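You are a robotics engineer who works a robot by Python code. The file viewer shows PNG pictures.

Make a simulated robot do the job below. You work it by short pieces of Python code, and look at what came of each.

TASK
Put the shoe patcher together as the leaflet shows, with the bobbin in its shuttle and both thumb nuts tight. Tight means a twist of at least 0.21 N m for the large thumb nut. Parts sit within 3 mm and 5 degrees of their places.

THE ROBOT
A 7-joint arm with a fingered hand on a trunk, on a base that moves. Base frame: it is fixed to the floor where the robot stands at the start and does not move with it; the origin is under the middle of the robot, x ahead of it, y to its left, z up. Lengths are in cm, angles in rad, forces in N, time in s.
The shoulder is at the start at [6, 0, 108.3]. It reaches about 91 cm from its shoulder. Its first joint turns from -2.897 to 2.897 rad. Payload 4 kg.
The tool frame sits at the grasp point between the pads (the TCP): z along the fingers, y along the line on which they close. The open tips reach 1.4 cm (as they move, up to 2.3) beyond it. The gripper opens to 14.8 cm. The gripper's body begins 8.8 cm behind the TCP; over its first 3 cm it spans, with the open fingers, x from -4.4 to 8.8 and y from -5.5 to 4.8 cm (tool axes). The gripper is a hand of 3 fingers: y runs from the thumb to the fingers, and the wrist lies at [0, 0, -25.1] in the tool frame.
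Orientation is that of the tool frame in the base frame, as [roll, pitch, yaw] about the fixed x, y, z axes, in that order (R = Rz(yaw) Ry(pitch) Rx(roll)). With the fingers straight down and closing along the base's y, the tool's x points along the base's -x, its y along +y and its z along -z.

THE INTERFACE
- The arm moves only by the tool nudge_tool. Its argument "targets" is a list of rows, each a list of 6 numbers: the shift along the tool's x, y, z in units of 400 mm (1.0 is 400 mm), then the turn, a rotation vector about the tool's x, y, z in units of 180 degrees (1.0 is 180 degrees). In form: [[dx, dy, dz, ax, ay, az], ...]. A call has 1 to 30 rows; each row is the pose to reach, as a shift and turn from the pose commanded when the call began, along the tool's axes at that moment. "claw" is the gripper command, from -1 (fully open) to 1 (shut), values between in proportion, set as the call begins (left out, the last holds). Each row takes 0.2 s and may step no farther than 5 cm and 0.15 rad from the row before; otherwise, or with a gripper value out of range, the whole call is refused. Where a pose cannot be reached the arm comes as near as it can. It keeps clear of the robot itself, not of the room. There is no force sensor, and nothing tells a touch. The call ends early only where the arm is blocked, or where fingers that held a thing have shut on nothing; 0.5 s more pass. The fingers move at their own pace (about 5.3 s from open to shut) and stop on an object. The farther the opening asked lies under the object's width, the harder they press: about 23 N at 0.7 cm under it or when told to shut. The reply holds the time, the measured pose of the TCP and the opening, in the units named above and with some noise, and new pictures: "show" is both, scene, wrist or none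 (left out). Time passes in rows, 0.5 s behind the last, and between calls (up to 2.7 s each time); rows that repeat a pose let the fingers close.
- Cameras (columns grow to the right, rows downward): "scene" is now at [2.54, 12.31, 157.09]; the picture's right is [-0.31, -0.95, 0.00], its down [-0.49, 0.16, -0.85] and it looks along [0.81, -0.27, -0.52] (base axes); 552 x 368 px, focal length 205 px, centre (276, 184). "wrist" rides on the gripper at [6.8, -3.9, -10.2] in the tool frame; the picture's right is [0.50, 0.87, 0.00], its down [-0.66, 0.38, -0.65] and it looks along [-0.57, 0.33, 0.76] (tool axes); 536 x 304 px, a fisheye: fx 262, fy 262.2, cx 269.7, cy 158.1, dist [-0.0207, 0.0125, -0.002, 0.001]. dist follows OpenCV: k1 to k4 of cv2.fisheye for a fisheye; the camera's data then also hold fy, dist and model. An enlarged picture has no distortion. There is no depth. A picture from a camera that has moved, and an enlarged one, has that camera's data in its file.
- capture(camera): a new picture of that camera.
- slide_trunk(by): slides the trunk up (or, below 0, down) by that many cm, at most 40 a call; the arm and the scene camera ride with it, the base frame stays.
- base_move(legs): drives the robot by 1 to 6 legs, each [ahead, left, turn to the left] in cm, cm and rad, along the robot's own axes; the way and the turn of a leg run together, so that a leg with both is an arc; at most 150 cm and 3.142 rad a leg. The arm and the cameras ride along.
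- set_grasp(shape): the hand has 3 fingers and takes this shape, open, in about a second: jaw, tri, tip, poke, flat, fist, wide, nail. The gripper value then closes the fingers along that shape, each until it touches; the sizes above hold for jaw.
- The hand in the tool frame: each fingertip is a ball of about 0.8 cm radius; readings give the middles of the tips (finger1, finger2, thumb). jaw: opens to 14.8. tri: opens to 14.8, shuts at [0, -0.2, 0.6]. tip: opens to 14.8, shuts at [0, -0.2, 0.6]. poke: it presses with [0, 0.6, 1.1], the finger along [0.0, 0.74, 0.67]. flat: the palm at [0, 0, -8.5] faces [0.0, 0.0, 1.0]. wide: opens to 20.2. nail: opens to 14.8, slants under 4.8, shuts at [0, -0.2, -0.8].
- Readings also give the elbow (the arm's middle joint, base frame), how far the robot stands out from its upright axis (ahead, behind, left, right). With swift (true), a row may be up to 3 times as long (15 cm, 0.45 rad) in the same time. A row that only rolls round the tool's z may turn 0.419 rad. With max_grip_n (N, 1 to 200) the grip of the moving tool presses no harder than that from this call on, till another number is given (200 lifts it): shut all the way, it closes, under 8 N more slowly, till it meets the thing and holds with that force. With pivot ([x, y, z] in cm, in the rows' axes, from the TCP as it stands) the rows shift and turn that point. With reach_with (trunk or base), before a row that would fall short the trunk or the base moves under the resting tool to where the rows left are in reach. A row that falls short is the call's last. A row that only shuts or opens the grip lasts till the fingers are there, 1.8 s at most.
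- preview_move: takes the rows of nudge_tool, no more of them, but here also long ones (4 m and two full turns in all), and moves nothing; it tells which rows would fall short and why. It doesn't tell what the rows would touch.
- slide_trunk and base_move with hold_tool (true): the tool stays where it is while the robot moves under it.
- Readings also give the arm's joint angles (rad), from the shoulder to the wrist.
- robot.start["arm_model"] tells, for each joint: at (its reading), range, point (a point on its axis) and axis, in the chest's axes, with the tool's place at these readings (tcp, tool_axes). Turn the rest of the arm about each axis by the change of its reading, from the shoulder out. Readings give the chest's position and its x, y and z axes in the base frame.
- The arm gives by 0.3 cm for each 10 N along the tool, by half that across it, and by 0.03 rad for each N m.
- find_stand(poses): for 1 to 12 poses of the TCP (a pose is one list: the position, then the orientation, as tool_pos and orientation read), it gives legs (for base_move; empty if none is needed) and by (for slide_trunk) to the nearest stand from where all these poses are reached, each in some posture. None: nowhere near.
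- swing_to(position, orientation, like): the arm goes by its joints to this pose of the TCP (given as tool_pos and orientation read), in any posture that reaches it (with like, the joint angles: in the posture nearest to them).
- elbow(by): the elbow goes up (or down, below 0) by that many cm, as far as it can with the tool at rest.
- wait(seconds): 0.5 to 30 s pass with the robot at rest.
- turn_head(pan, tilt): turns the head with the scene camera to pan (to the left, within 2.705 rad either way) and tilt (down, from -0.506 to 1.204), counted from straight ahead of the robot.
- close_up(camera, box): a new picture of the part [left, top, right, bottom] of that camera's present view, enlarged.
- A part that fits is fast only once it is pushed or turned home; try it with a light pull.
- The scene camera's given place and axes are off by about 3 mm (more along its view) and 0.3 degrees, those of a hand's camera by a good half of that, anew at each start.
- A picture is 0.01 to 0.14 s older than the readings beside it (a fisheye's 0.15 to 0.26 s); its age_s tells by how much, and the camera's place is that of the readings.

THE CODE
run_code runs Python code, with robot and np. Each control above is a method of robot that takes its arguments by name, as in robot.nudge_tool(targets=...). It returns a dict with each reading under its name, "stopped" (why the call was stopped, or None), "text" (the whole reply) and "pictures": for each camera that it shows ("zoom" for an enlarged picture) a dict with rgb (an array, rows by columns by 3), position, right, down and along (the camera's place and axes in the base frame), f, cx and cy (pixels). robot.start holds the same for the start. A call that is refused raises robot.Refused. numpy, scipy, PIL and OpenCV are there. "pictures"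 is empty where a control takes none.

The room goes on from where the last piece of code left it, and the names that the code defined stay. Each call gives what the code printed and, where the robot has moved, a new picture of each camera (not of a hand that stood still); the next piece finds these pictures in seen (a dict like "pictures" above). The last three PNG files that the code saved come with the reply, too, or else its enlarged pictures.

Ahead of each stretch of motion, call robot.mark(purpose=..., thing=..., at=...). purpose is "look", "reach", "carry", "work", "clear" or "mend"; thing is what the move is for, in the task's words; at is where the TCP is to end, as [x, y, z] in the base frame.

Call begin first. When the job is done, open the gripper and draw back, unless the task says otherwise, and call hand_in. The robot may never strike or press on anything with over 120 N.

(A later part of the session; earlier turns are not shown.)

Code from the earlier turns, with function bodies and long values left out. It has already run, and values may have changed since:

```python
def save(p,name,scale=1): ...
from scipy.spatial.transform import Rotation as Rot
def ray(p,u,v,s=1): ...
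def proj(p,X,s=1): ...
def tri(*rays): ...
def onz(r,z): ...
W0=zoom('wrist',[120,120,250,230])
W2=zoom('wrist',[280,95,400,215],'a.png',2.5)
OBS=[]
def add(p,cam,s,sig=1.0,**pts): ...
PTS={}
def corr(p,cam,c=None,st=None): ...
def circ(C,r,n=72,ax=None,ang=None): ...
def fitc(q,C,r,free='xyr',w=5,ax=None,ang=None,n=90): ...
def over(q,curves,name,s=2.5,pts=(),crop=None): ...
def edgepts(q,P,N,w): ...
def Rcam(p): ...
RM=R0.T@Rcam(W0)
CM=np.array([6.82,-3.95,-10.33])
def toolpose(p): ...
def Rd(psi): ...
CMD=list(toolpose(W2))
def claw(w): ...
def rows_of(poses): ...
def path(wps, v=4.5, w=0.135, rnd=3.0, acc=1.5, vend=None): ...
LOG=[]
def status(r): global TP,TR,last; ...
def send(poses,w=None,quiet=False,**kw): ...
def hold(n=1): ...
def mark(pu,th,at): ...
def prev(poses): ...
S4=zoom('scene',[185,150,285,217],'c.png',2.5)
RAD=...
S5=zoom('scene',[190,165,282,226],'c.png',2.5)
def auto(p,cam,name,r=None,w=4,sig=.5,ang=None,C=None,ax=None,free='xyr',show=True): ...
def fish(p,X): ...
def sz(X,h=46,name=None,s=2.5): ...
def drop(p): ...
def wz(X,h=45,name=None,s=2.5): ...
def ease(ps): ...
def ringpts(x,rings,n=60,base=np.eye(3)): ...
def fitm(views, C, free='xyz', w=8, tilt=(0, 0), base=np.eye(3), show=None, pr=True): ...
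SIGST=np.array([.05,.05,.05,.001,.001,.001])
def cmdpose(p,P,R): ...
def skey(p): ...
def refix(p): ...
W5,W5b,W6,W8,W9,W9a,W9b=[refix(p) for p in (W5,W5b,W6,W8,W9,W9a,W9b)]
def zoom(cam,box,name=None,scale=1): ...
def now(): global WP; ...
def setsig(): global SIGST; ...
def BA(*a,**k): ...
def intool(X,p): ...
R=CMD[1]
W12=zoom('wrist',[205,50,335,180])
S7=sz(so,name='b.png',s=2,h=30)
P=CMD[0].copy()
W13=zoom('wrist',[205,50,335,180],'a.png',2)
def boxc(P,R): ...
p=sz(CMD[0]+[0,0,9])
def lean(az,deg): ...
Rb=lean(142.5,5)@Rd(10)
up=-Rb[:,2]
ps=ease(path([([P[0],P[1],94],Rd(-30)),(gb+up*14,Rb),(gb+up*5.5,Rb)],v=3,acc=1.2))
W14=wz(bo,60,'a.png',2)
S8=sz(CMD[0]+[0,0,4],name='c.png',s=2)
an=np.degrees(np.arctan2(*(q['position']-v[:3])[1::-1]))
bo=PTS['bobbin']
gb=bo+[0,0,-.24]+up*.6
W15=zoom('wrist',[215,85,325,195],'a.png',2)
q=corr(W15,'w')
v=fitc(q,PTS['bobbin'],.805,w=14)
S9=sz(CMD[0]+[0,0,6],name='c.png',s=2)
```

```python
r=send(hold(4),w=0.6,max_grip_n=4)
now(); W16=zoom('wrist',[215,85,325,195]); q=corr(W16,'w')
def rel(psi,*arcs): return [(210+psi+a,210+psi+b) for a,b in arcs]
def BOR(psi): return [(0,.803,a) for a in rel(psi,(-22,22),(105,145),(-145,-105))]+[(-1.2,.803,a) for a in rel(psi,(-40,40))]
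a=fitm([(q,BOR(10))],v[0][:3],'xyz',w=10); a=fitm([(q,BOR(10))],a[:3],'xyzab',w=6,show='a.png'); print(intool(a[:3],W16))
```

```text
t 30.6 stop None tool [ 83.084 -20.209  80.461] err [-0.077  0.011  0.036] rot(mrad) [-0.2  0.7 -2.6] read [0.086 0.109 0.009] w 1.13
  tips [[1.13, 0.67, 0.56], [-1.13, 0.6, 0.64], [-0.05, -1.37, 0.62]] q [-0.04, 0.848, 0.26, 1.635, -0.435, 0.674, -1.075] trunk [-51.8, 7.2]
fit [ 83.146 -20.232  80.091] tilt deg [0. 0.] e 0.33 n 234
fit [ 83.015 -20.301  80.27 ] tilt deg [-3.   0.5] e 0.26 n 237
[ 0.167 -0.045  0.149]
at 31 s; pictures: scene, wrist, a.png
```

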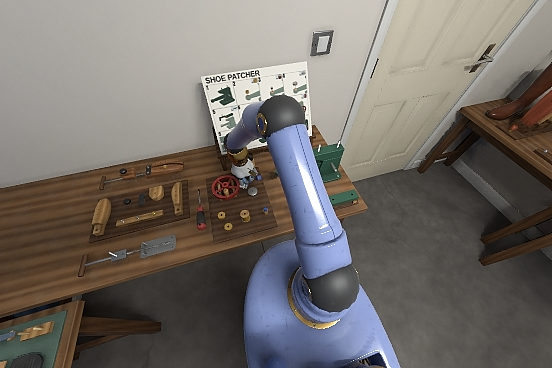

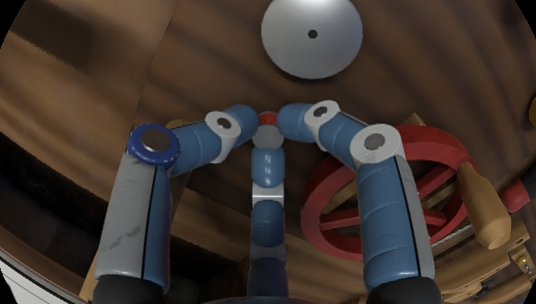

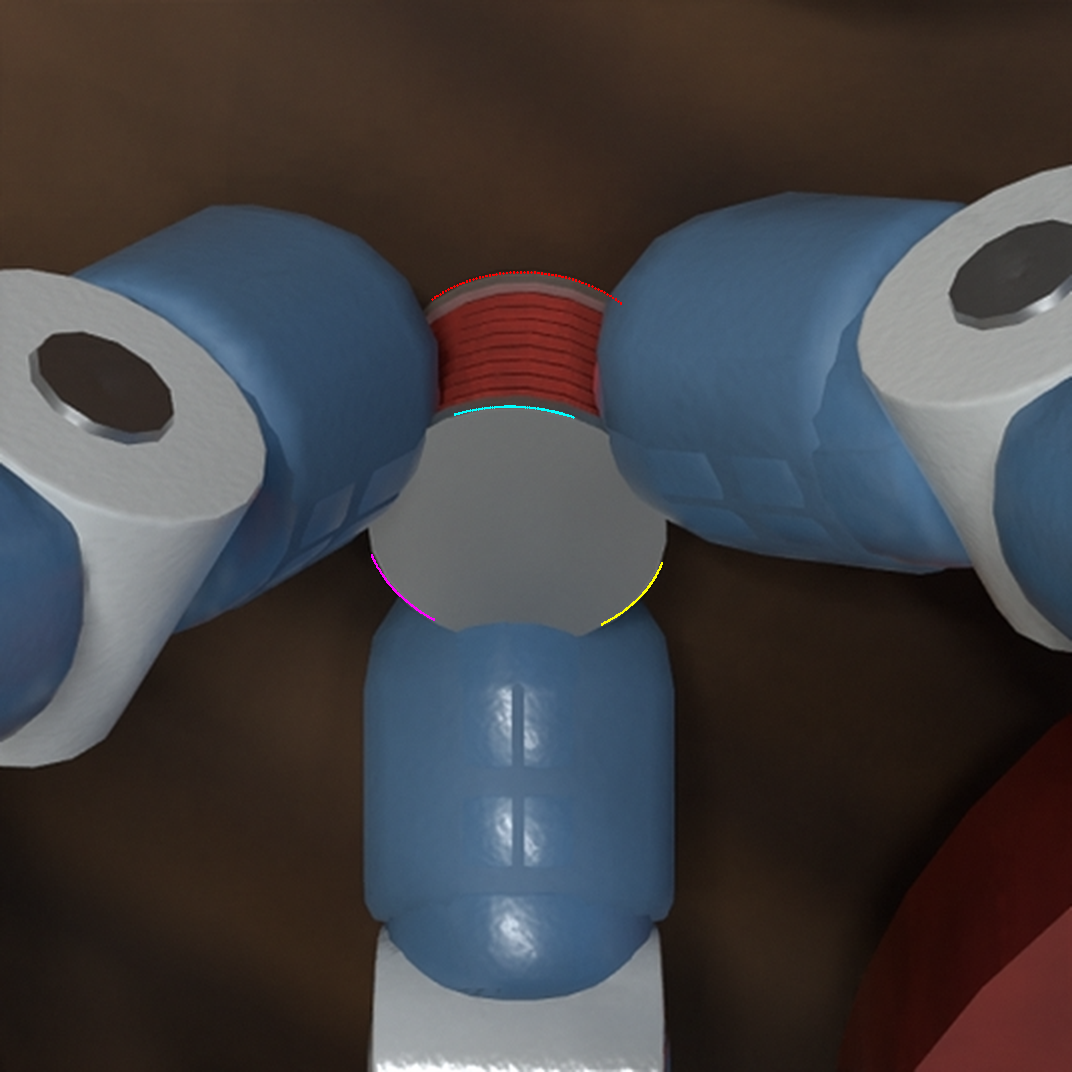

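```python
q=corr(W15,'w'); a0=fitm([(q,BOR(10))],v[0][:3],'xyzab',w=4); a0=fitm([(q,BOR(10))],v[0][:3],'xyab',w=4)
q=corr(W16,'w'); a0=fitm([(q,BOR(10))],v[0][:3],'xyab',w=8)
so=PTS['socket']; tb=so+[0,0,.6+1.2]+up*.35
mark('carry','bobbin',tb)
r=send(path([(CMD[0]+up*3,None)],v=2,acc=1.0))
if abs(r['width']-1.13)<0.25:
    r=send(ease(path([(gb+up*12.5,None),(tb+[0,0,3.6],None),(tb+[0,0,2.0],None)],v=3,acc=1.2)))
now()
W17=zoom('wrist',[210,60,330,180],'a.png',2); S10=sz(so,name='b.png',s=2,h=30)
```

```text
fit [ 83.175 -20.157  80.018] tilt deg [ 0.1 -0. ] e 0.13 n 240
fit [ 83.147 -20.178  80.067] tilt deg [0.4 0.3] e 0.35 n 240
fit [ 83.15  -20.209  80.067] tilt deg [-1.9 -1.5] e 0.1 n 236
t 31.8 stop None tool [ 82.926 -19.91   83.486] err [-0.027  0.15   0.073] rot(mrad) [ 0.2  0.2 -1.8] read [-0.036  0.16  -0.086] w 1.13
  tips [[1.13, 0.67, 0.56], [-1.14, 0.71, 0.68], [-0.05, -1.37, 0.62]] q [-0.03, 0.785, 0.283, 1.648, -0.415, 0.726, -1.087] trunk [-51.8, 7.2]
t 34.8 stop None tool [ 80.637 -34.717  91.947] err [ 0.071  0.124 -0.031] rot(mrad) [-0.5  2.7 -3.3] read [-0.007 -0.013 -0.017] w 1.01
  tips [[1.13, 0.67, 0.56], [-1.14, 0.71, 0.68], [-0.05, -1.37, 0.62]] q [0.325, 0.506, 0.328, 1.84, -0.307, 0.778, -1.452] trunk [-51.8, 7.2]
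at 35 s; pictures: scene, wrist, a.png, b.png
```

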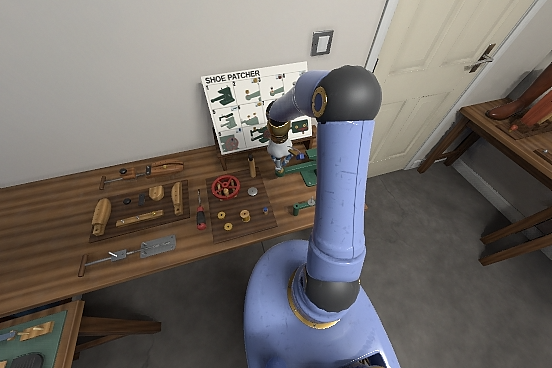

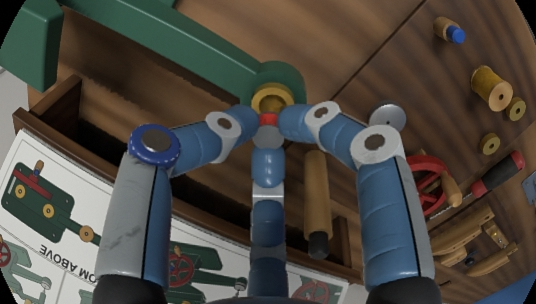

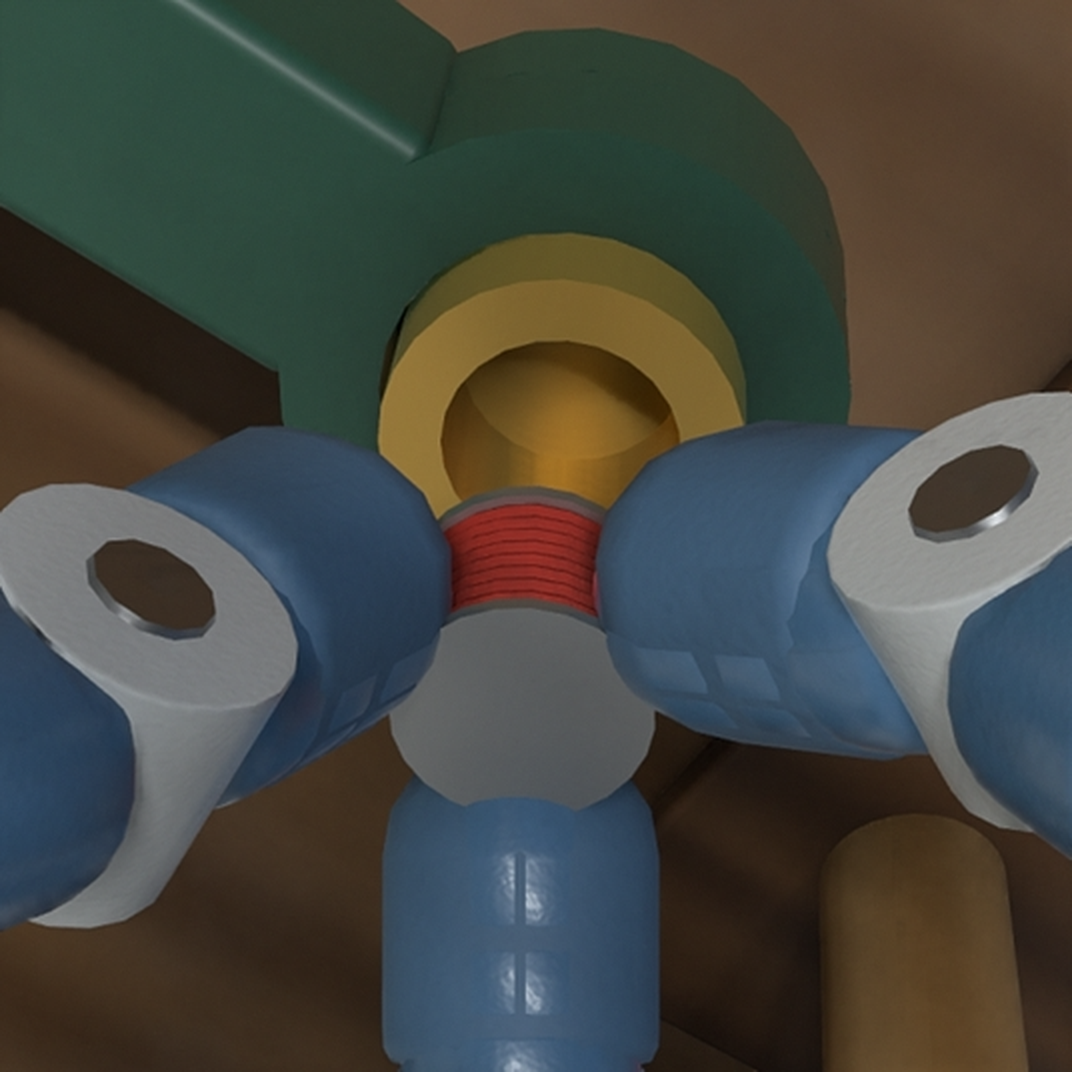

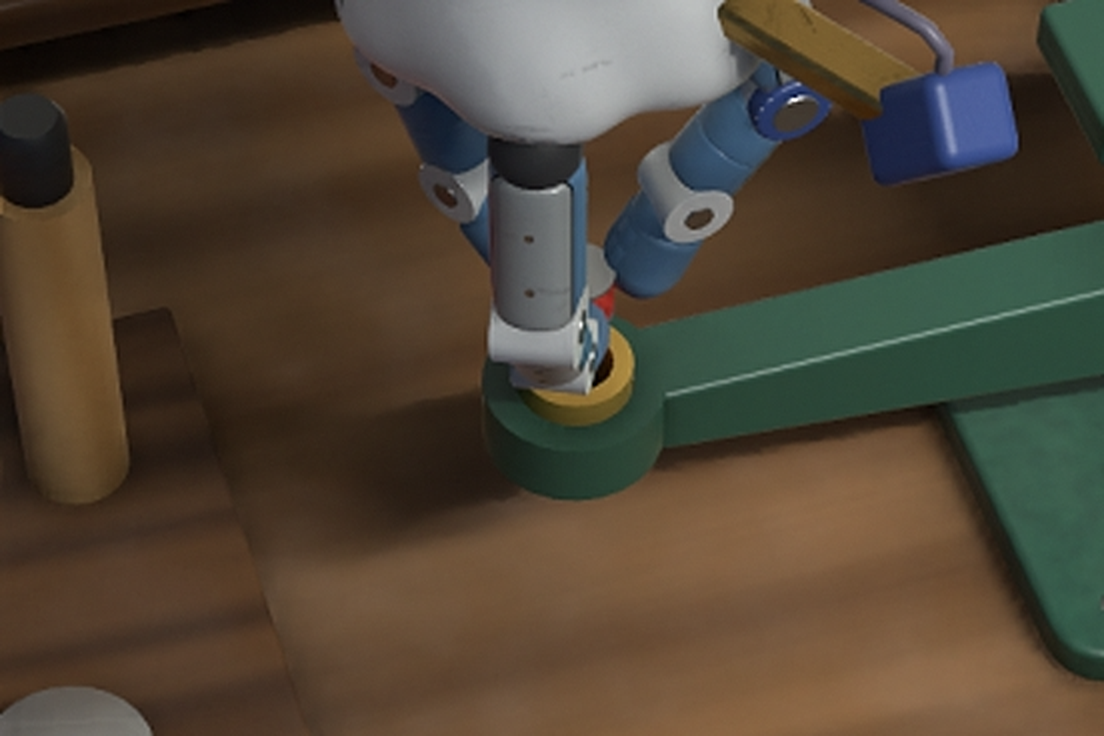

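```python
PTS['shut2']=PTS['socket']+[0,0,.6]; RAD['shut2']=.853
auto(W12,'w','shut2',w=8); auto(S7,'s','shut2',w=3); auto(W17,'w','shut2',w=10,ang=(130,315))
for n in 'nutB spool'.split(): auto(wz(PTS[n],30),'w',n,w=10)
Wn=wz(PTS['needle'],35,'b.png',2); Wp=wz(PTS['pin'],30,'c.png',2)
BA(['socket','shut2','bobbin'],states=3)
q=corr(W17,'w')
a=fitm([(q,BOR(10))],CMD[0]-up*.35,'xyab',w=8,show='a.png'); print(intool(a[:3],W17))
a2=fitm([(q,BOR(10))],a[:3],'xyzab',w=3,tilt=a[3:])
b=fitm([(q,[(0,.853,(130,315)),(0,1.303,(140,305))])],PTS['shut2'],'xyz',w=4)
```

```text
shut2 [ 80.683 -34.85   88.43    0.857] 0.08 90 
shut2 [ 80.64  -34.861  88.43    0.847] 0.05 90 
shut2 [ 80.595 -34.78   88.43    0.856] 0.1 87 
nutB [68.513 -8.578 80.077  0.429] 0.04 90 
spool [ 65.924 -18.018  82.786   0.351] 0.03 90 
st [ 72.79 -34.15 100.98] [-0.007 -0.008 -0.007] [-0.2  0.4 -0.2] [0.03 0.04 0.04]
st [ 27.54 -23.36 153.76] [ 0.006 -0.007  0.01 ] [-0.1 -0.2 -0.1] [0.09 0.08 0.09]
st [ 73.91 -39.22 102.11] [ 0.012 -0.008 -0.002] [-0.7 -1.1 -1. ] [0.03 0.03 0.03]
cost 40.5 calw [0.1599, -0.0241, 0.07, 0.0017, -0.0032, 0.0027] sd [0.057, 0.1153, 0.1619, 0.0014, 0.0013, 0.0015]
cals [-0.0165, -0.2546, 0.0465, -0.0002, -0.002, -0.001]
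bobbin [ 83.187 -20.268  80.072] [0.06 0.06 0.2 ] 0.803 [0.2 0.4 0.3 0.5 0.4 0.1 0.  0.3 0.1 0.2 0.5]
socket [ 80.578 -34.871  87.837] [0.07 0.06 0.2 ] 1.336 [1.1 0.4 1.7 0.4 0.2]
shut2 [ 80.56  -34.874  88.573] [0.07 0.06 0.22] 0.847 [0. 0. 0.]
fit [ 80.583 -34.851  91.63 ] tilt deg [-2.6 -1.4] e 0.13 n 234
[0.029 0.035 0.349]
fit [ 80.586 -34.849  91.624] tilt deg [-2.6 -1.4] e 0.11 n 234
fit [ 80.603 -34.846  88.489] tilt deg [0. 0.] e 0.13 n 118
at 35 s; pictures: b.png, c.png, a.png
```

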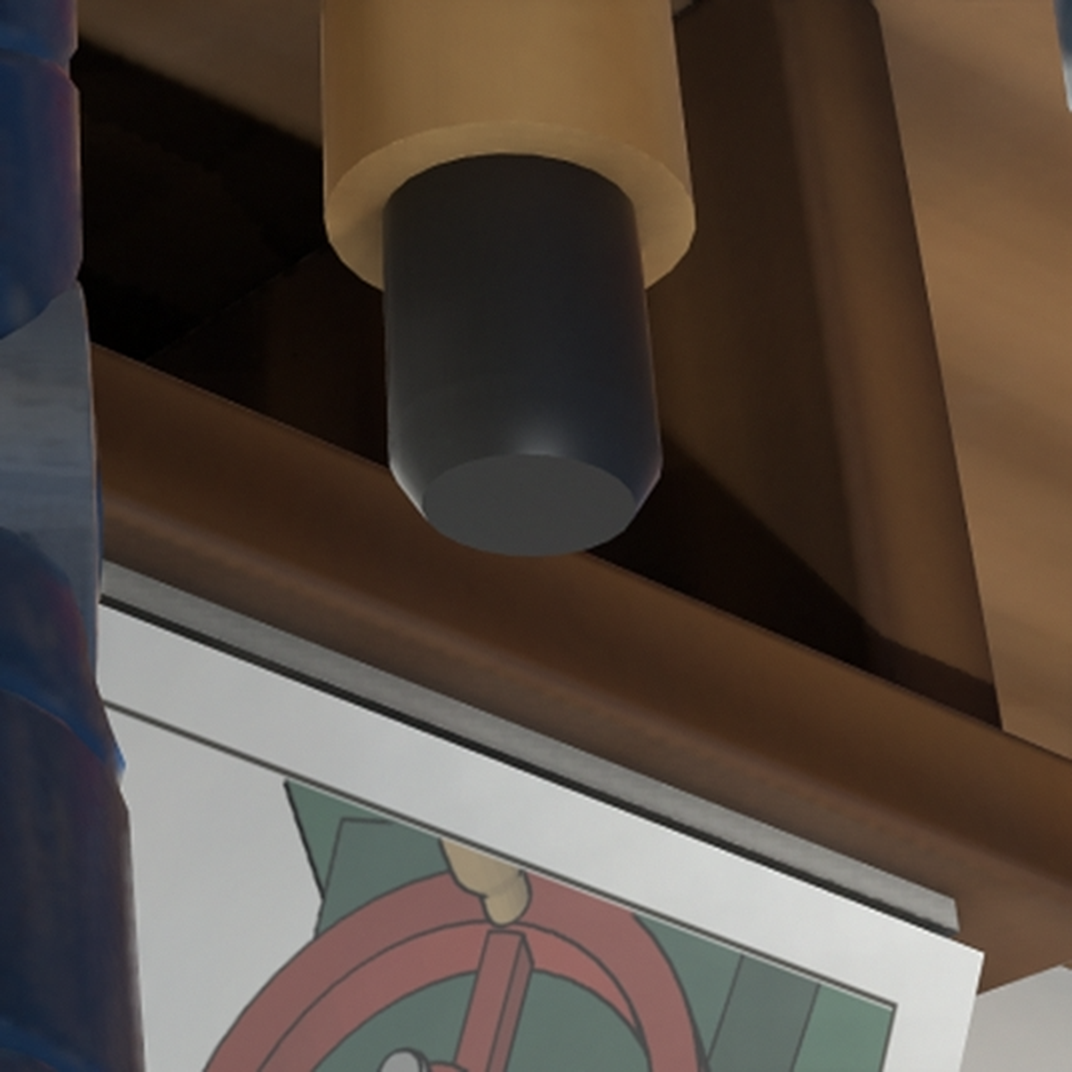

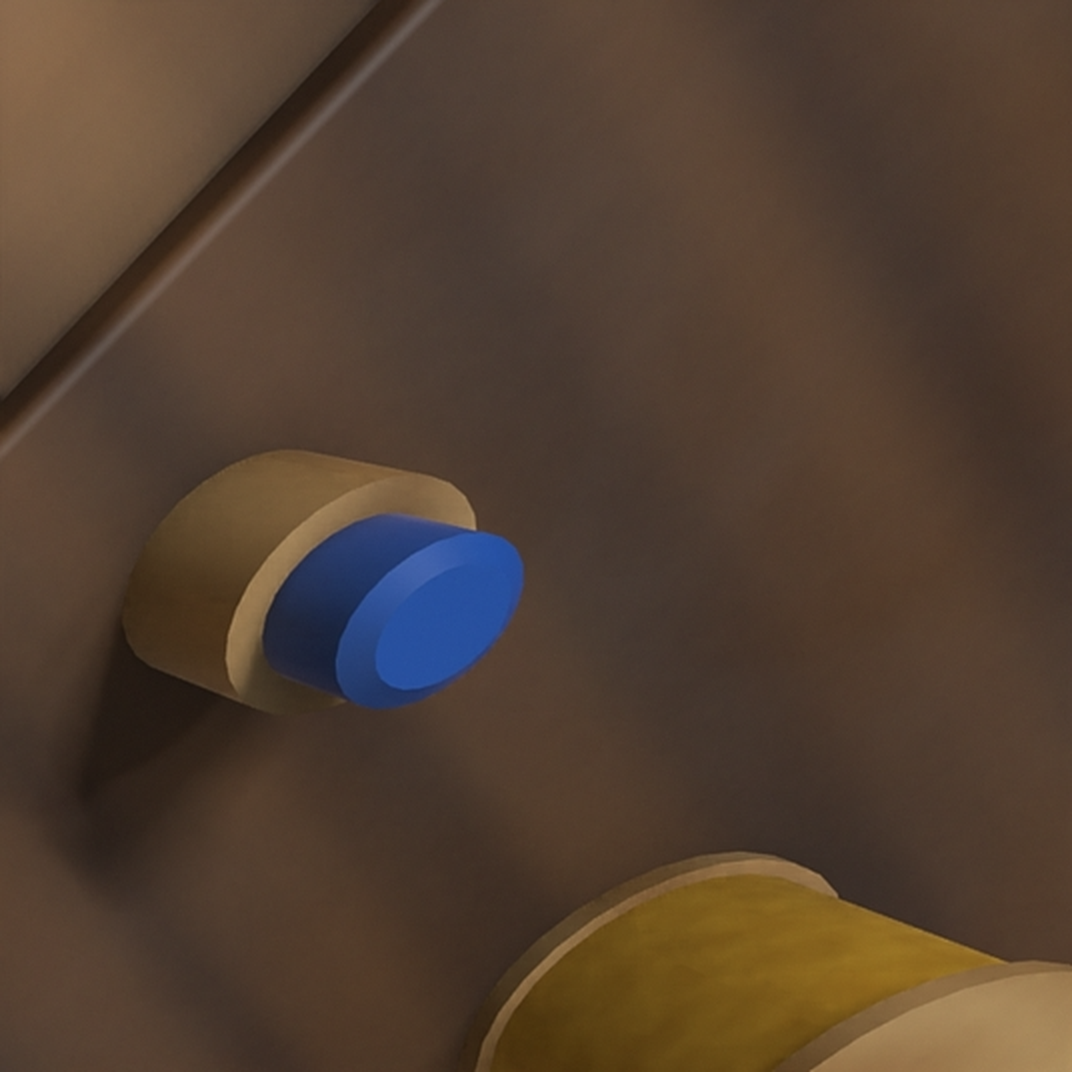

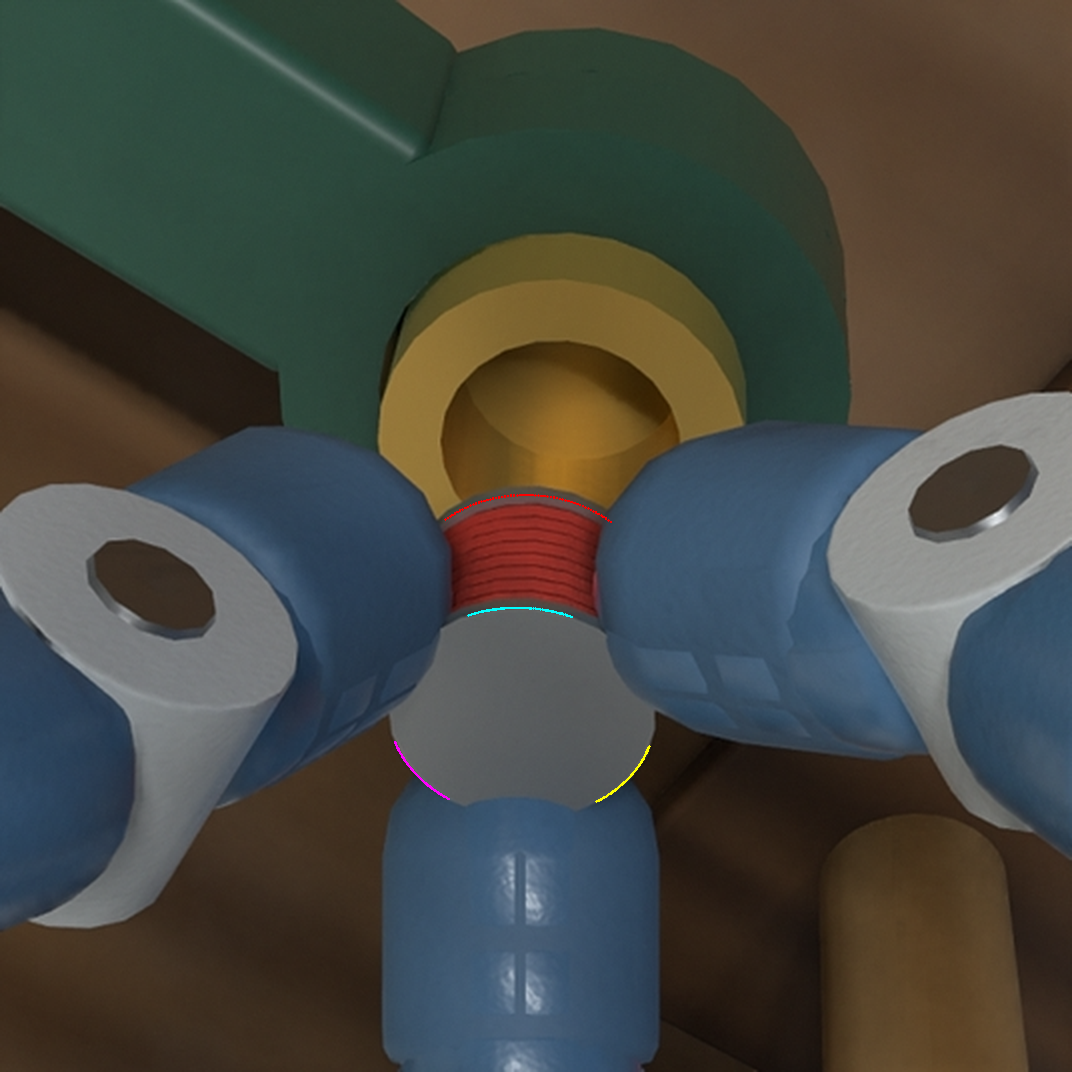

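```python
def place(a,X,R=None):
    # tool pose that puts the held part's fitted frame a upright at X
    dR=Rot.from_rotvec([-a[3],-a[4],0]).as_matrix()
    if R is not None: dR=R@dR
    return np.asarray(X)+dR@(CMD[0]-a[:3]),dR@CMD[1]
tg=place(a,[80.582,-34.86,88.53+1.3+.17])
r=send(ease(path([tg],v=.8,acc=.5)))
now(); W18=zoom('wrist',[220,70,316,166]); q=corr(W18,'w')
def BOR(psi): return [(0,.803,a) for a in rel(psi,(-22,22),(105,145),(-145,-105))]+[(-1.3,.803,a) for a in rel(psi,(-36,36))]
a=fitm([(q,BOR(10)[:3])],[80.582,-34.86,88.53+1.3+.17],'xy',w=8)
a=fitm([(q,BOR(10))],a[:3],'xyab',w=2.5)
b=fitm([(q,[(0,.85,(190,250)),(0,1.303,(185,255))])],[80.582,-34.86,88.53],'xy',w=5)
over(q,ringpts(a,BOR(10))+ringpts(b,[(0,.85,None),(0,1.303,None)]),'a.png',2)
```

```text
t 36.1 stop None tool [ 80.728 -34.708  90.334] err [ 0.154  0.157 -0.015] rot(mrad) [-1.8 -3.9 -3.1] read [-0.068 -0.012 -0.084] w 1.07
  tips [[1.13, 0.67, 0.56], [-1.21, 0.68, 0.52], [-0.05, -1.37, 0.62]] q [0.36, 0.548, 0.346, 1.831, -0.276, 0.761, -1.494] trunk [-51.8, 7.2]
fit [ 80.513 -34.86   90.   ] tilt deg [0. 0.] e 0.23 n 120
fit [ 80.504 -34.876  90.   ] tilt deg [ 2.5 -1. ] e 0.17 n 239
fit [ 80.596 -34.905  88.53 ] tilt deg [0. 0.] e 0.6 n 29
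at 36 s; pictures: scene, wrist, a.png
```

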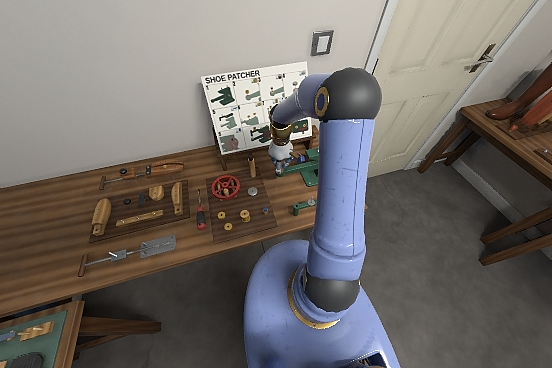

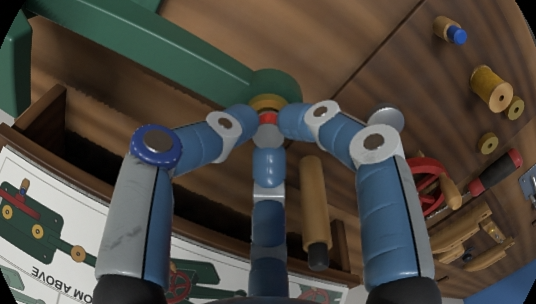

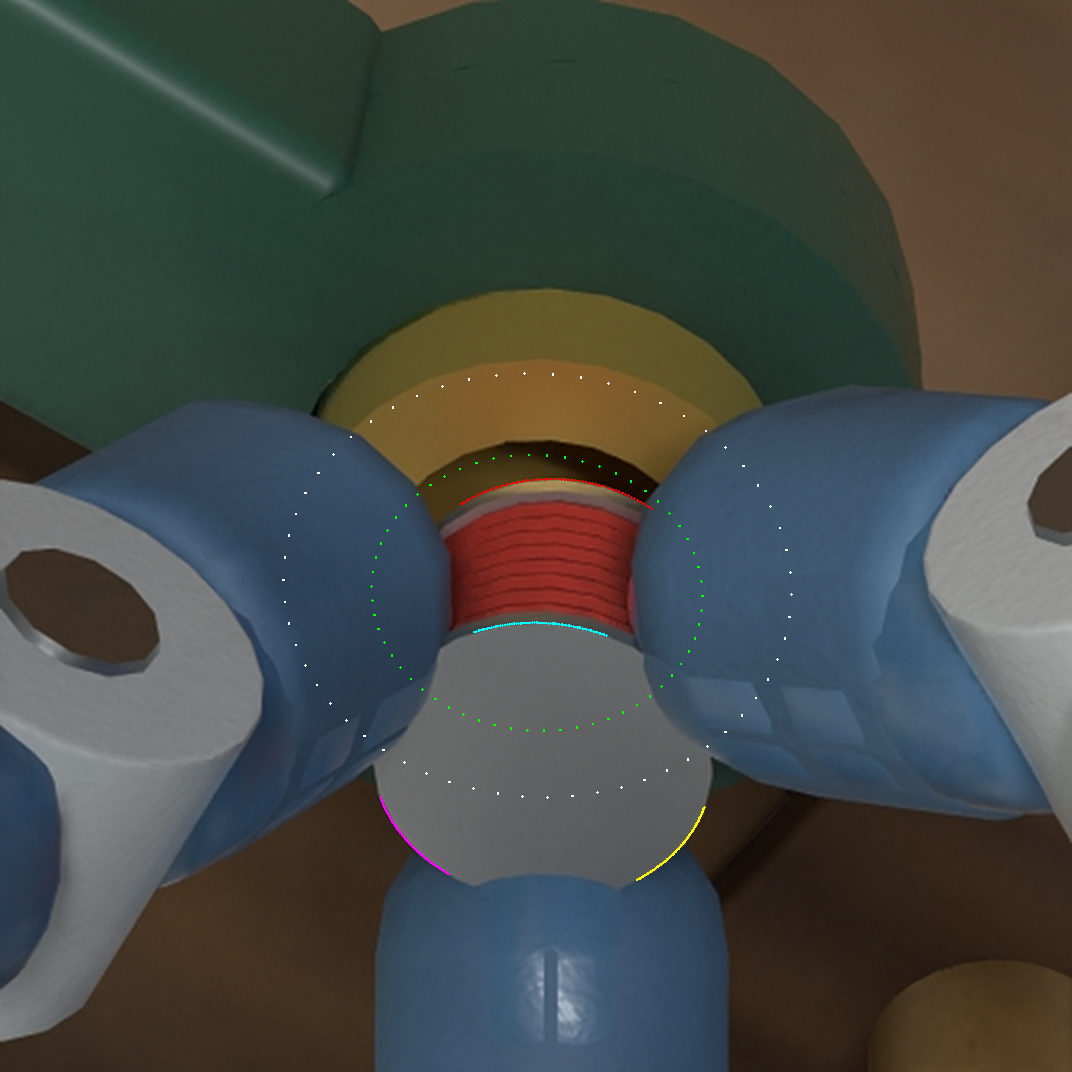

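```python
RAD['needle']=.6; RAD['pin']=.5
auto(Wn,'w','needle',w=14,C=onz(ray(corr(Wn,'w'),529,504,2),PTS['needle'][2])); auto(Wp,'w','pin',w=8,C=onz(ray(corr(Wp,'w'),447,624,2),PTS['pin'][2]))
BA(['needle','pin'])
for n in 'nutB spool needle pin'.split(): auto(wz(PTS[n],30),'w',n,w=12)
BA(['socket','shut2','needle','pin'],states=2)
q=corr(W18,'w')
a=fitm([(q,BOR(10))],a[:3],'xyzab',w=6,tilt=a[3:]); print(intool(a[:3],W18))
P_,R_=toolpose(corr(W18,'w',c=np.zeros(6))); print('tool',P_,CMD[0])
bt=fitm([(q,[(0,.803,(178,262))])],[a[0],a[1],P_[2]-1.65],'xy',w=3)
b=fitm([(q,[(0,.85,(175,265)),(0,1.303,(175,265))])],[80.55,-34.89,88.53],'xy',w=12)
over(q,ringpts(bt,[(0,.803,None)])+ringpts(b,[(0,.85,None),(0,1.303,None)]),'a.png',2)
```

```text
needle [ 87.541 -23.39   91.445   0.707] 0.11 85 REJECT
pin [ 67.08  -26.255  82.123   0.52 ] 0.32 71 REJECT
cost 40.5 calw [0.1599, -0.0241, 0.07, 0.0017, -0.0032, 0.0027] sd [0.057, 0.1153, 0.1619, 0.0014, 0.0013, 0.0015]
cals [-0.0165, -0.2546, 0.0465, -0.0002, -0.002, -0.001]
pin [ 67.084 -26.329  82.123] [0.06 0.06 0.19] 0.5 [0.9 1.7 1.3 0.7 2.  1.7]
needle [ 87.484 -23.572  91.445] [0.1  0.06 0.2 ] 0.6 [0.2 0.1 0.1]
nutB [68.521 -8.731 80.082  0.429] 0.05 90 
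spool [ 65.953 -18.161  82.791   0.351] 0.05 90 
needle [ 87.352 -23.66   91.445   0.695] 0.14 84 REJECT
pin [ 67.063 -26.323  82.123   0.502] 0.14 78 
st [ 73.91 -39.22 102.11] [ 0.009 -0.012 -0.006] [-0.5 -1.2 -0.5] [0.03 0.03 0.03]
st [ 74.18 -39.65 100.41] [ 0.011 -0.009  0.017] [ 0.2  0.7 -2.3] [0.03 0.03 0.04]
cost 43.5 calw [0.1486, -0.0285, 0.0497, 0.0017, -0.003, 0.0033] sd [0.0546, 0.1152, 0.1572, 0.0013, 0.0013, 0.0015]
cals [-0.003, -0.2444, 0.05, -0.0002, -0.0021, -0.0007]
pin [ 67.077 -26.312  82.15 ] [0.06 0.06 0.19] 0.5 [0.6 2.4 0.8 1.1 2.7 1.2 0.4]
needle [ 87.457 -23.577  91.458] [0.1  0.06 0.2 ] 0.6 [0.3 0.2 0.2]
socket [ 80.557 -34.872  87.844] [0.06 0.05 0.2 ] 1.336 [1.1 0.4 1.7 0.4 0.2]
shut2 [ 80.553 -34.885  88.573] [0.07 0.06 0.22] 0.847 [0. 0. 0.]
fit [ 80.515 -34.912  90.018] tilt deg [ 2.5 -1. ] e 0.15 n 239
[ 0.091 -0.006  0.341]
tool [ 80.589 -34.888  90.363] [ 80.574 -34.865  90.349]
fit [ 80.53  -34.868  88.713] tilt deg [0. 0.] e 0.17 n 56
fit [ 80.537 -34.966  88.53 ] tilt deg [0. 0.] e 0.43 n 119
at 36 s; pictures: a.png
```

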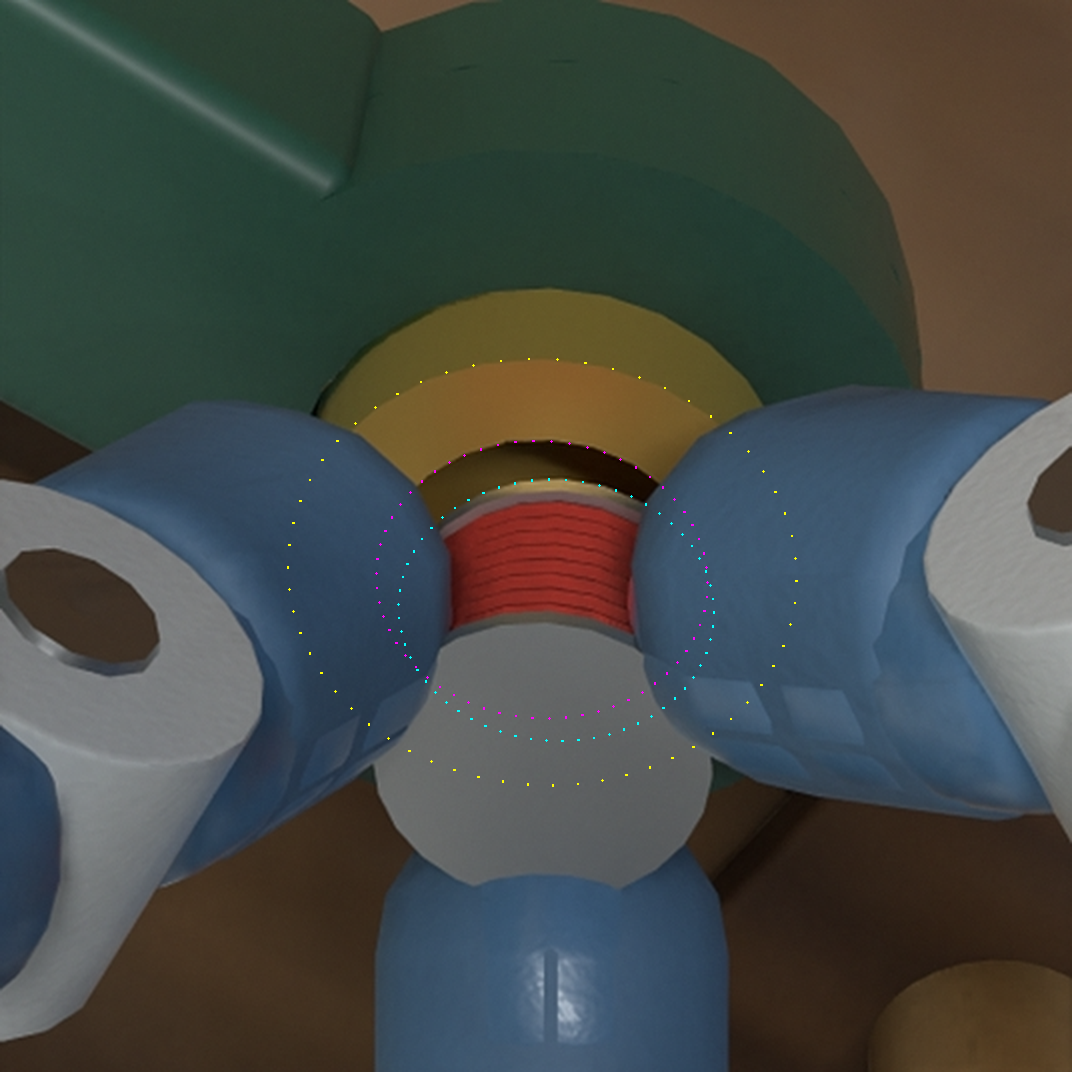

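```python
RAD['needle']=.7
OBS[:]=[o for o in OBS if o[0] not in('pin',)]
for p,c in ((W0,'w'),(W2,'w'),(W6,'w'),(Wp,'w'),(S5,'s'),(S4,'s')): auto(p,c,'pin',w=2.5 if p is not Wp else 5)
auto(Wn,'w','needle',w=14,C=onz(ray(corr(Wn,'w'),529,504,2),PTS['needle'][2]))
for p in (S4,S9,S10): auto(p,'s','needle',w=3)
for n in 'needle pin'.split(): auto(wz(PTS[n],30),'w',n,w=12 if n=='needle' else 5)
BA(['socket','shut2','needle','pin'],states=5)
q=corr(W18,'w')
a=fitm([(q,BOR(10))],a[:3],'xyzab',w=8,tilt=a[3:]); print(intool(a[:3],W18))
P_,R_=toolpose(corr(W18,'w',c=np.zeros(6))); print('tool',P_,CMD[0])
bt=fitm([(q,[(0,.803,(178,262))])],[a[0],a[1],P_[2]-1.65],'xy',w=3)
b=fitm([(q,[(0,.85,(175,265)),(0,1.303,(175,265))])],[80.55,-34.89,88.53],'xy',w=12)
```

```text
pin [ 67.164 -26.334  82.15    0.505] 0.06 79 
pin [ 67.126 -26.253  82.15    0.511] 0.13 66 
pin [ 67.104 -26.385  82.15    0.532] 0.2 79 REJECT
pin [ 67.07  -26.273  82.15    0.519] 0.32 71 REJECT
pin [ 67.143 -26.335  82.15    0.509] 0.14 72 
pin [ 66.966 -26.364  82.15    0.67 ] 0.28 90 REJECT
needle [ 87.532 -23.401  91.458   0.707] 0.1 85 
needle [ 87.429 -23.584  91.458   0.711] 0.19 81 
needle [ 87.428 -23.592  91.458   0.707] 0.17 78 
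needle [ 87.486 -23.599  91.458   0.7  ] 0.13 65 
needle [ 87.413 -23.684  91.458   0.697] 0.17 87 
pin [ 67.078 -26.311  82.15    0.502] 0.13 79 
st [ 75.9  -24.37  96.08] [-0.025  0.     0.032] [ 1.1  1.3 -1.6] [0.03 0.03 0.03]
st [ 72.79 -34.15 100.98] [-0.017 -0.01  -0.02 ] [-0.3  0.9 -0.2] [0.03 0.03 0.04]
st [ 27.54 -23.36 153.76] [-0.027 -0.005  0.03 ] [-0.  -0.  -0.2] [0.09 0.08 0.09]
st [ 73.91 -39.22 102.11] [ 0.045 -0.033 -0.043] [ 0.1  1.8 -1.5] [0.03 0.03 0.03]
st [ 74.18 -39.65 100.41] [-0.029  0.041  0.05 ] [-1.  -2.5 -1.3] [0.03 0.03 0.03]
cost 42.2 calw [0.145, -0.0565, 0.1208, 0.0019, -0.0032, 0.0029] sd [0.0548, 0.1151, 0.1572, 0.0013, 0.0013, 0.0015]
cals [-0.0428, -0.1965, 0.0857, 0.0001, -0.0016, -0.0011]
needle [ 87.436 -23.587  91.423] [0.05 0.05 0.19] 0.699 [0.5 0.5 0.2 0.1 0.4 0.2 0.1]
socket [ 80.604 -34.889  87.766] [0.06 0.05 0.2 ] 1.336 [1.  0.4 2.  0.5 0.4]
shut2 [ 80.587 -34.896  88.435] [0.06 0.05 0.2 ] 0.85 [0.1 0.2 0.1]
pin [ 67.134 -26.332  82.138] [0.06 0.06 0.19] 0.5 [0.5 1.1 0.6 0.2]
fit [ 80.53  -34.856  89.995] tilt deg [ 2.4 -1.2] e 0.15 n 239
[0.067 0.001 0.414]
tool [ 80.576 -34.842  90.411] [ 80.574 -34.865  90.349]
fit [ 80.511 -34.84   88.761] tilt deg [0. 0.] e 0.19 n 56
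fit [ 80.543 -34.92   88.53 ] tilt deg [0. 0.] e 0.48 n 118
at 36 s; pictures: 146_zoom.png, 147_zoom.png
```

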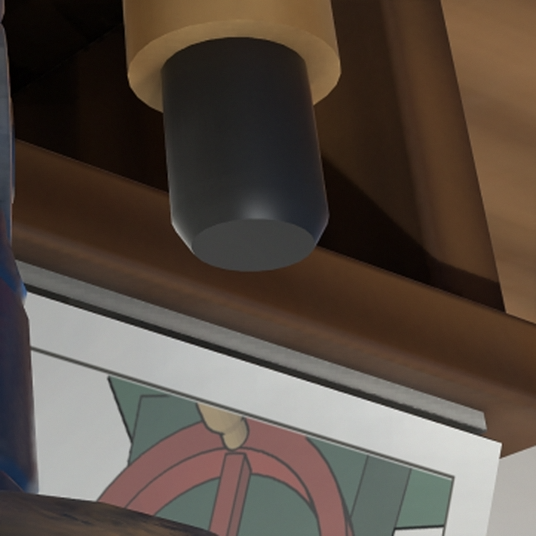

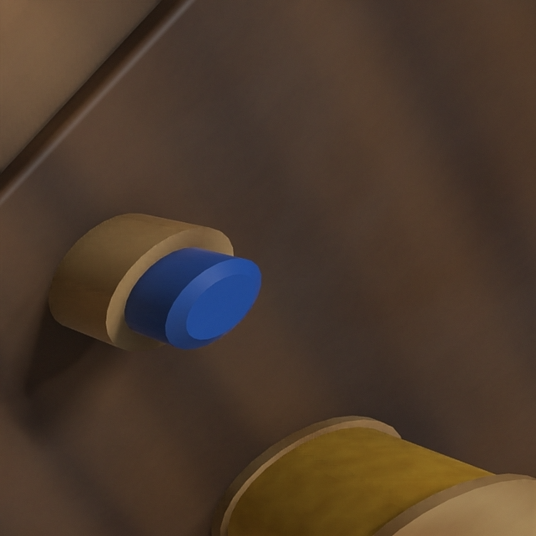

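```python
RB=Rot.from_rotvec([-.0006,-.0002,.0016]).as_matrix()
def cmdpose(p,P,R=None,Rm=None):
    q=dict(p); Rt=RB@(toolpose(p)[1] if Rm is None else Rm); Rc=Rt@RM
    q.update(position=P+Rt@CM,right=Rc[:,0],down=Rc[:,1],along=Rc[:,2],cmd=True,key=skey(p)); return q
def refix(p):
    if not p.get('cmd'): return p
    for L in LOG:
        if np.linalg.norm(L[2]+L[3]@CM-np.array(skey(p)))<2e-3: return cmdpose(p,L[0],Rm=L[3])
    print('no log'); return p
for i,o in enumerate(OBS):
    if o[2]=='w': OBS[i]=(o[0],refix(o[1]))+o[2:]
W5,W5b,W6,W9,W9a,W9b,W12,W14,W15,W17,W18,Wn,Wp=[refix(p) for p in (W5,W5b,W6,W9,W9a,W9b,W12,W14,W15,W17,W18,Wn,Wp)]
def setsig():
    global SIGST
    names=[k for k in dict.fromkeys(o[0] for o in OBS) if len({skey(o[1]) for o in OBS if o[0]==k})>1]
    d={}
    for o in OBS:
        if o[0] in names: d.setdefault(skey(o[1]),o)
    SIGST=np.array([[.03]*3+[.001]*3 if o[1].get('cmd') else [.09]*3+[.001]*3 for o in d.values()])
BA(['socket','shut2'],states=12)
P=CMD[0]+[.04,-.07,0]; R=CMD[1]
r=send([(P+[0,0,-d],R) for d in (.02,.1,.22,.36,.48,.53,.53)])
now(); W19=zoom('wrist',[220,70,316,166]); q=corr(W19,'w')
a=fitm([(q,BOR(10)[:3])],CMD[0]-[0,0,.39],'xy',w=12); print(intool(a[:3],W19))
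b=fitm([(q,[(0,1.303,(185,255))])],PTS['shut2'],'xy',w=8)
save(W19,'a.png',2)
```

```text
st [ 52.53 -51.08 122.83] [-0.026  0.032  0.009] [-0.1 -1.   1.2] [0.05 0.05 0.04]
st [ 64.14 -14.85  99.83] [-0.037  0.004 -0.05 ] [-0.6  0.7 -0.3] [0.02 0.02 0.02]
st [ 27.53 -23.35 153.76] [ 0.009 -0.009 -0.006] [-0.1 -0.2  0.2] [0.06 0.07 0.07]
st [ 27.54 -23.35 153.76] [ 0.012  0.004 -0.026] [-0.  -0.1  0. ] [0.06 0.07 0.07]
st [ 64.19 -14.76  91.24] [ 0.028  0.007 -0.017] [ 0.6  0.7 -1.4] [0.02 0.02 0.02]
st [ 72.95 -34.14 102.18] [0.04  0.003 0.02 ] [ 0.5 -0.4  0.4] [0.03 0.02 0.02]
st [ 27.53 -23.36 153.76] [-0.003  0.002  0.001] [ 0.1 -0.1 -0.1] [0.07 0.07 0.07]
st [ 75.9  -24.37  96.08] [-0.021  0.004  0.036] [ 0.8  0.8 -0.9] [0.03 0.02 0.02]
st [ 72.79 -34.15 100.98] [-0.023 -0.009 -0.018] [-0.1  0.5 -0.1] [0.03 0.02 0.03]
st [ 27.54 -23.36 153.76] [-0.01  -0.007  0.012] [-0.1  0.  -0. ] [0.07 0.07 0.08]
st [ 73.91 -39.22 102.11] [ 0.026 -0.025 -0.035] [-0.4 -0.7 -0. ] [0.02 0.02 0.02]
st [ 74.18 -39.65 100.41] [-0.013  0.02   0.078] [ 0.6  0.5 -0.4] [0.02 0.02 0.02]
cost 49.7 calw [0.159, -0.0408, 0.1038, 0.0021, -0.0034, 0.0034] sd [0.0438, 0.1085, 0.1474, 0.0011, 0.001, 0.0012]
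cals [-0.0325, -0.2077, 0.067, 0.0001, -0.0018, -0.001]
socket [ 80.605 -34.883  87.783] [0.05 0.04 0.18] 1.337 [1.  0.4 1.7 0.5 0.5]
shut2 [ 80.577 -34.878  88.475] [0.04 0.04 0.18] 0.85 [0.1 0.1 0.1]
t 37.6 stop None tool [ 80.578 -34.804  89.878] err [-0.036  0.131  0.058] rot(mrad) [-2.1 -4.7 -3.6] read [0.172 0.004 0.112] w 1.1
  tips [[1.12, 0.68, 0.52], [-1.21, 0.68, 0.52], [-0.05, -1.37, 0.62]] q [0.36, 0.555, 0.342, 1.833, -0.279, 0.752, -1.494] trunk [-51.8, 7.2]
fit [ 80.673 -34.895  89.429] tilt deg [0. 0.] e 0.29 n 119
[-0.047  0.037  0.392]
fit [ 80.523 -34.911  88.475] tilt deg [0. 0.] e 0.22 n 56
at 38 s; pictures: scene, wrist, a.png
```

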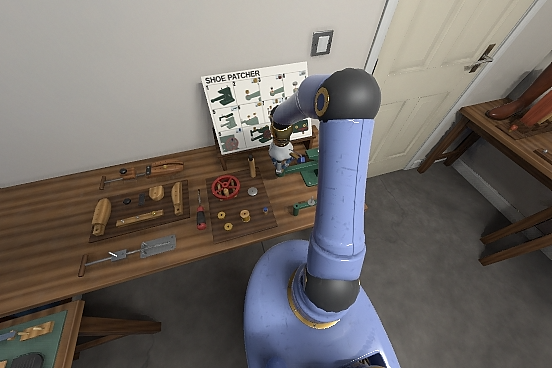

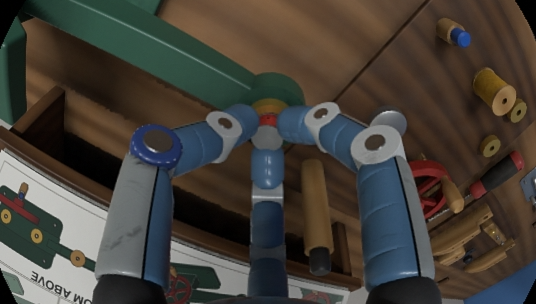

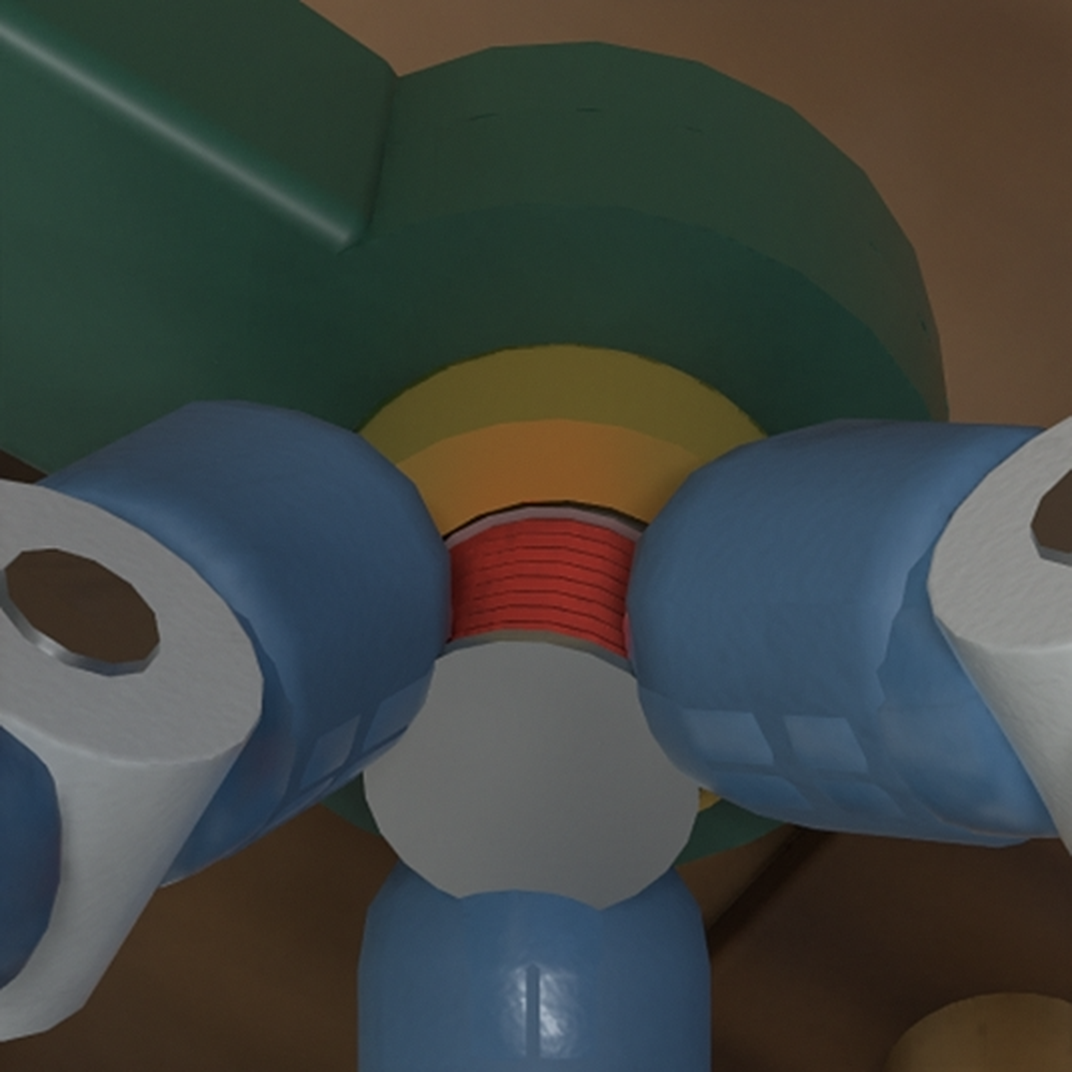

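```python
P=CMD[0].copy(); mark('clear','bobbin',P+[0,0,1.2])
r=send([(P+[0,0,d],R) for d in (0,.0,.03,.1,.45,1.0,1.2,1.2)],w=2.6)
now(); W20=zoom('wrist',[210,55,326,171],'a.png',2); q=corr(W20,'w')
b=fitm([(q,[(0,1.303,(170,270)),(0,1.303,(-10,90))])],PTS['shut2'],'xy',w=8)
S11=sz(so,name='b.png',s=2,h=30)
```

```text
t 40.2 stop None tool [ 80.628 -34.821  90.881] err [ 0.014  0.114 -0.138] rot(mrad) [-0.6 -2.6 -3.8] read [-0.008  0.061  0.049] w 2.46
  tips [[1.95, 1.12, 0.6], [-1.73, 0.98, 0.65], [0.04, -2.1, 0.59]] q [0.365, 0.536, 0.349, 1.827, -0.271, 0.775, -1.501] trunk [-51.8, 7.2]
fit [ 80.61  -34.808  88.475] tilt deg [0. 0.] e 0.25 n 120
at 40 s; pictures: scene, wrist, a.png, b.png
```

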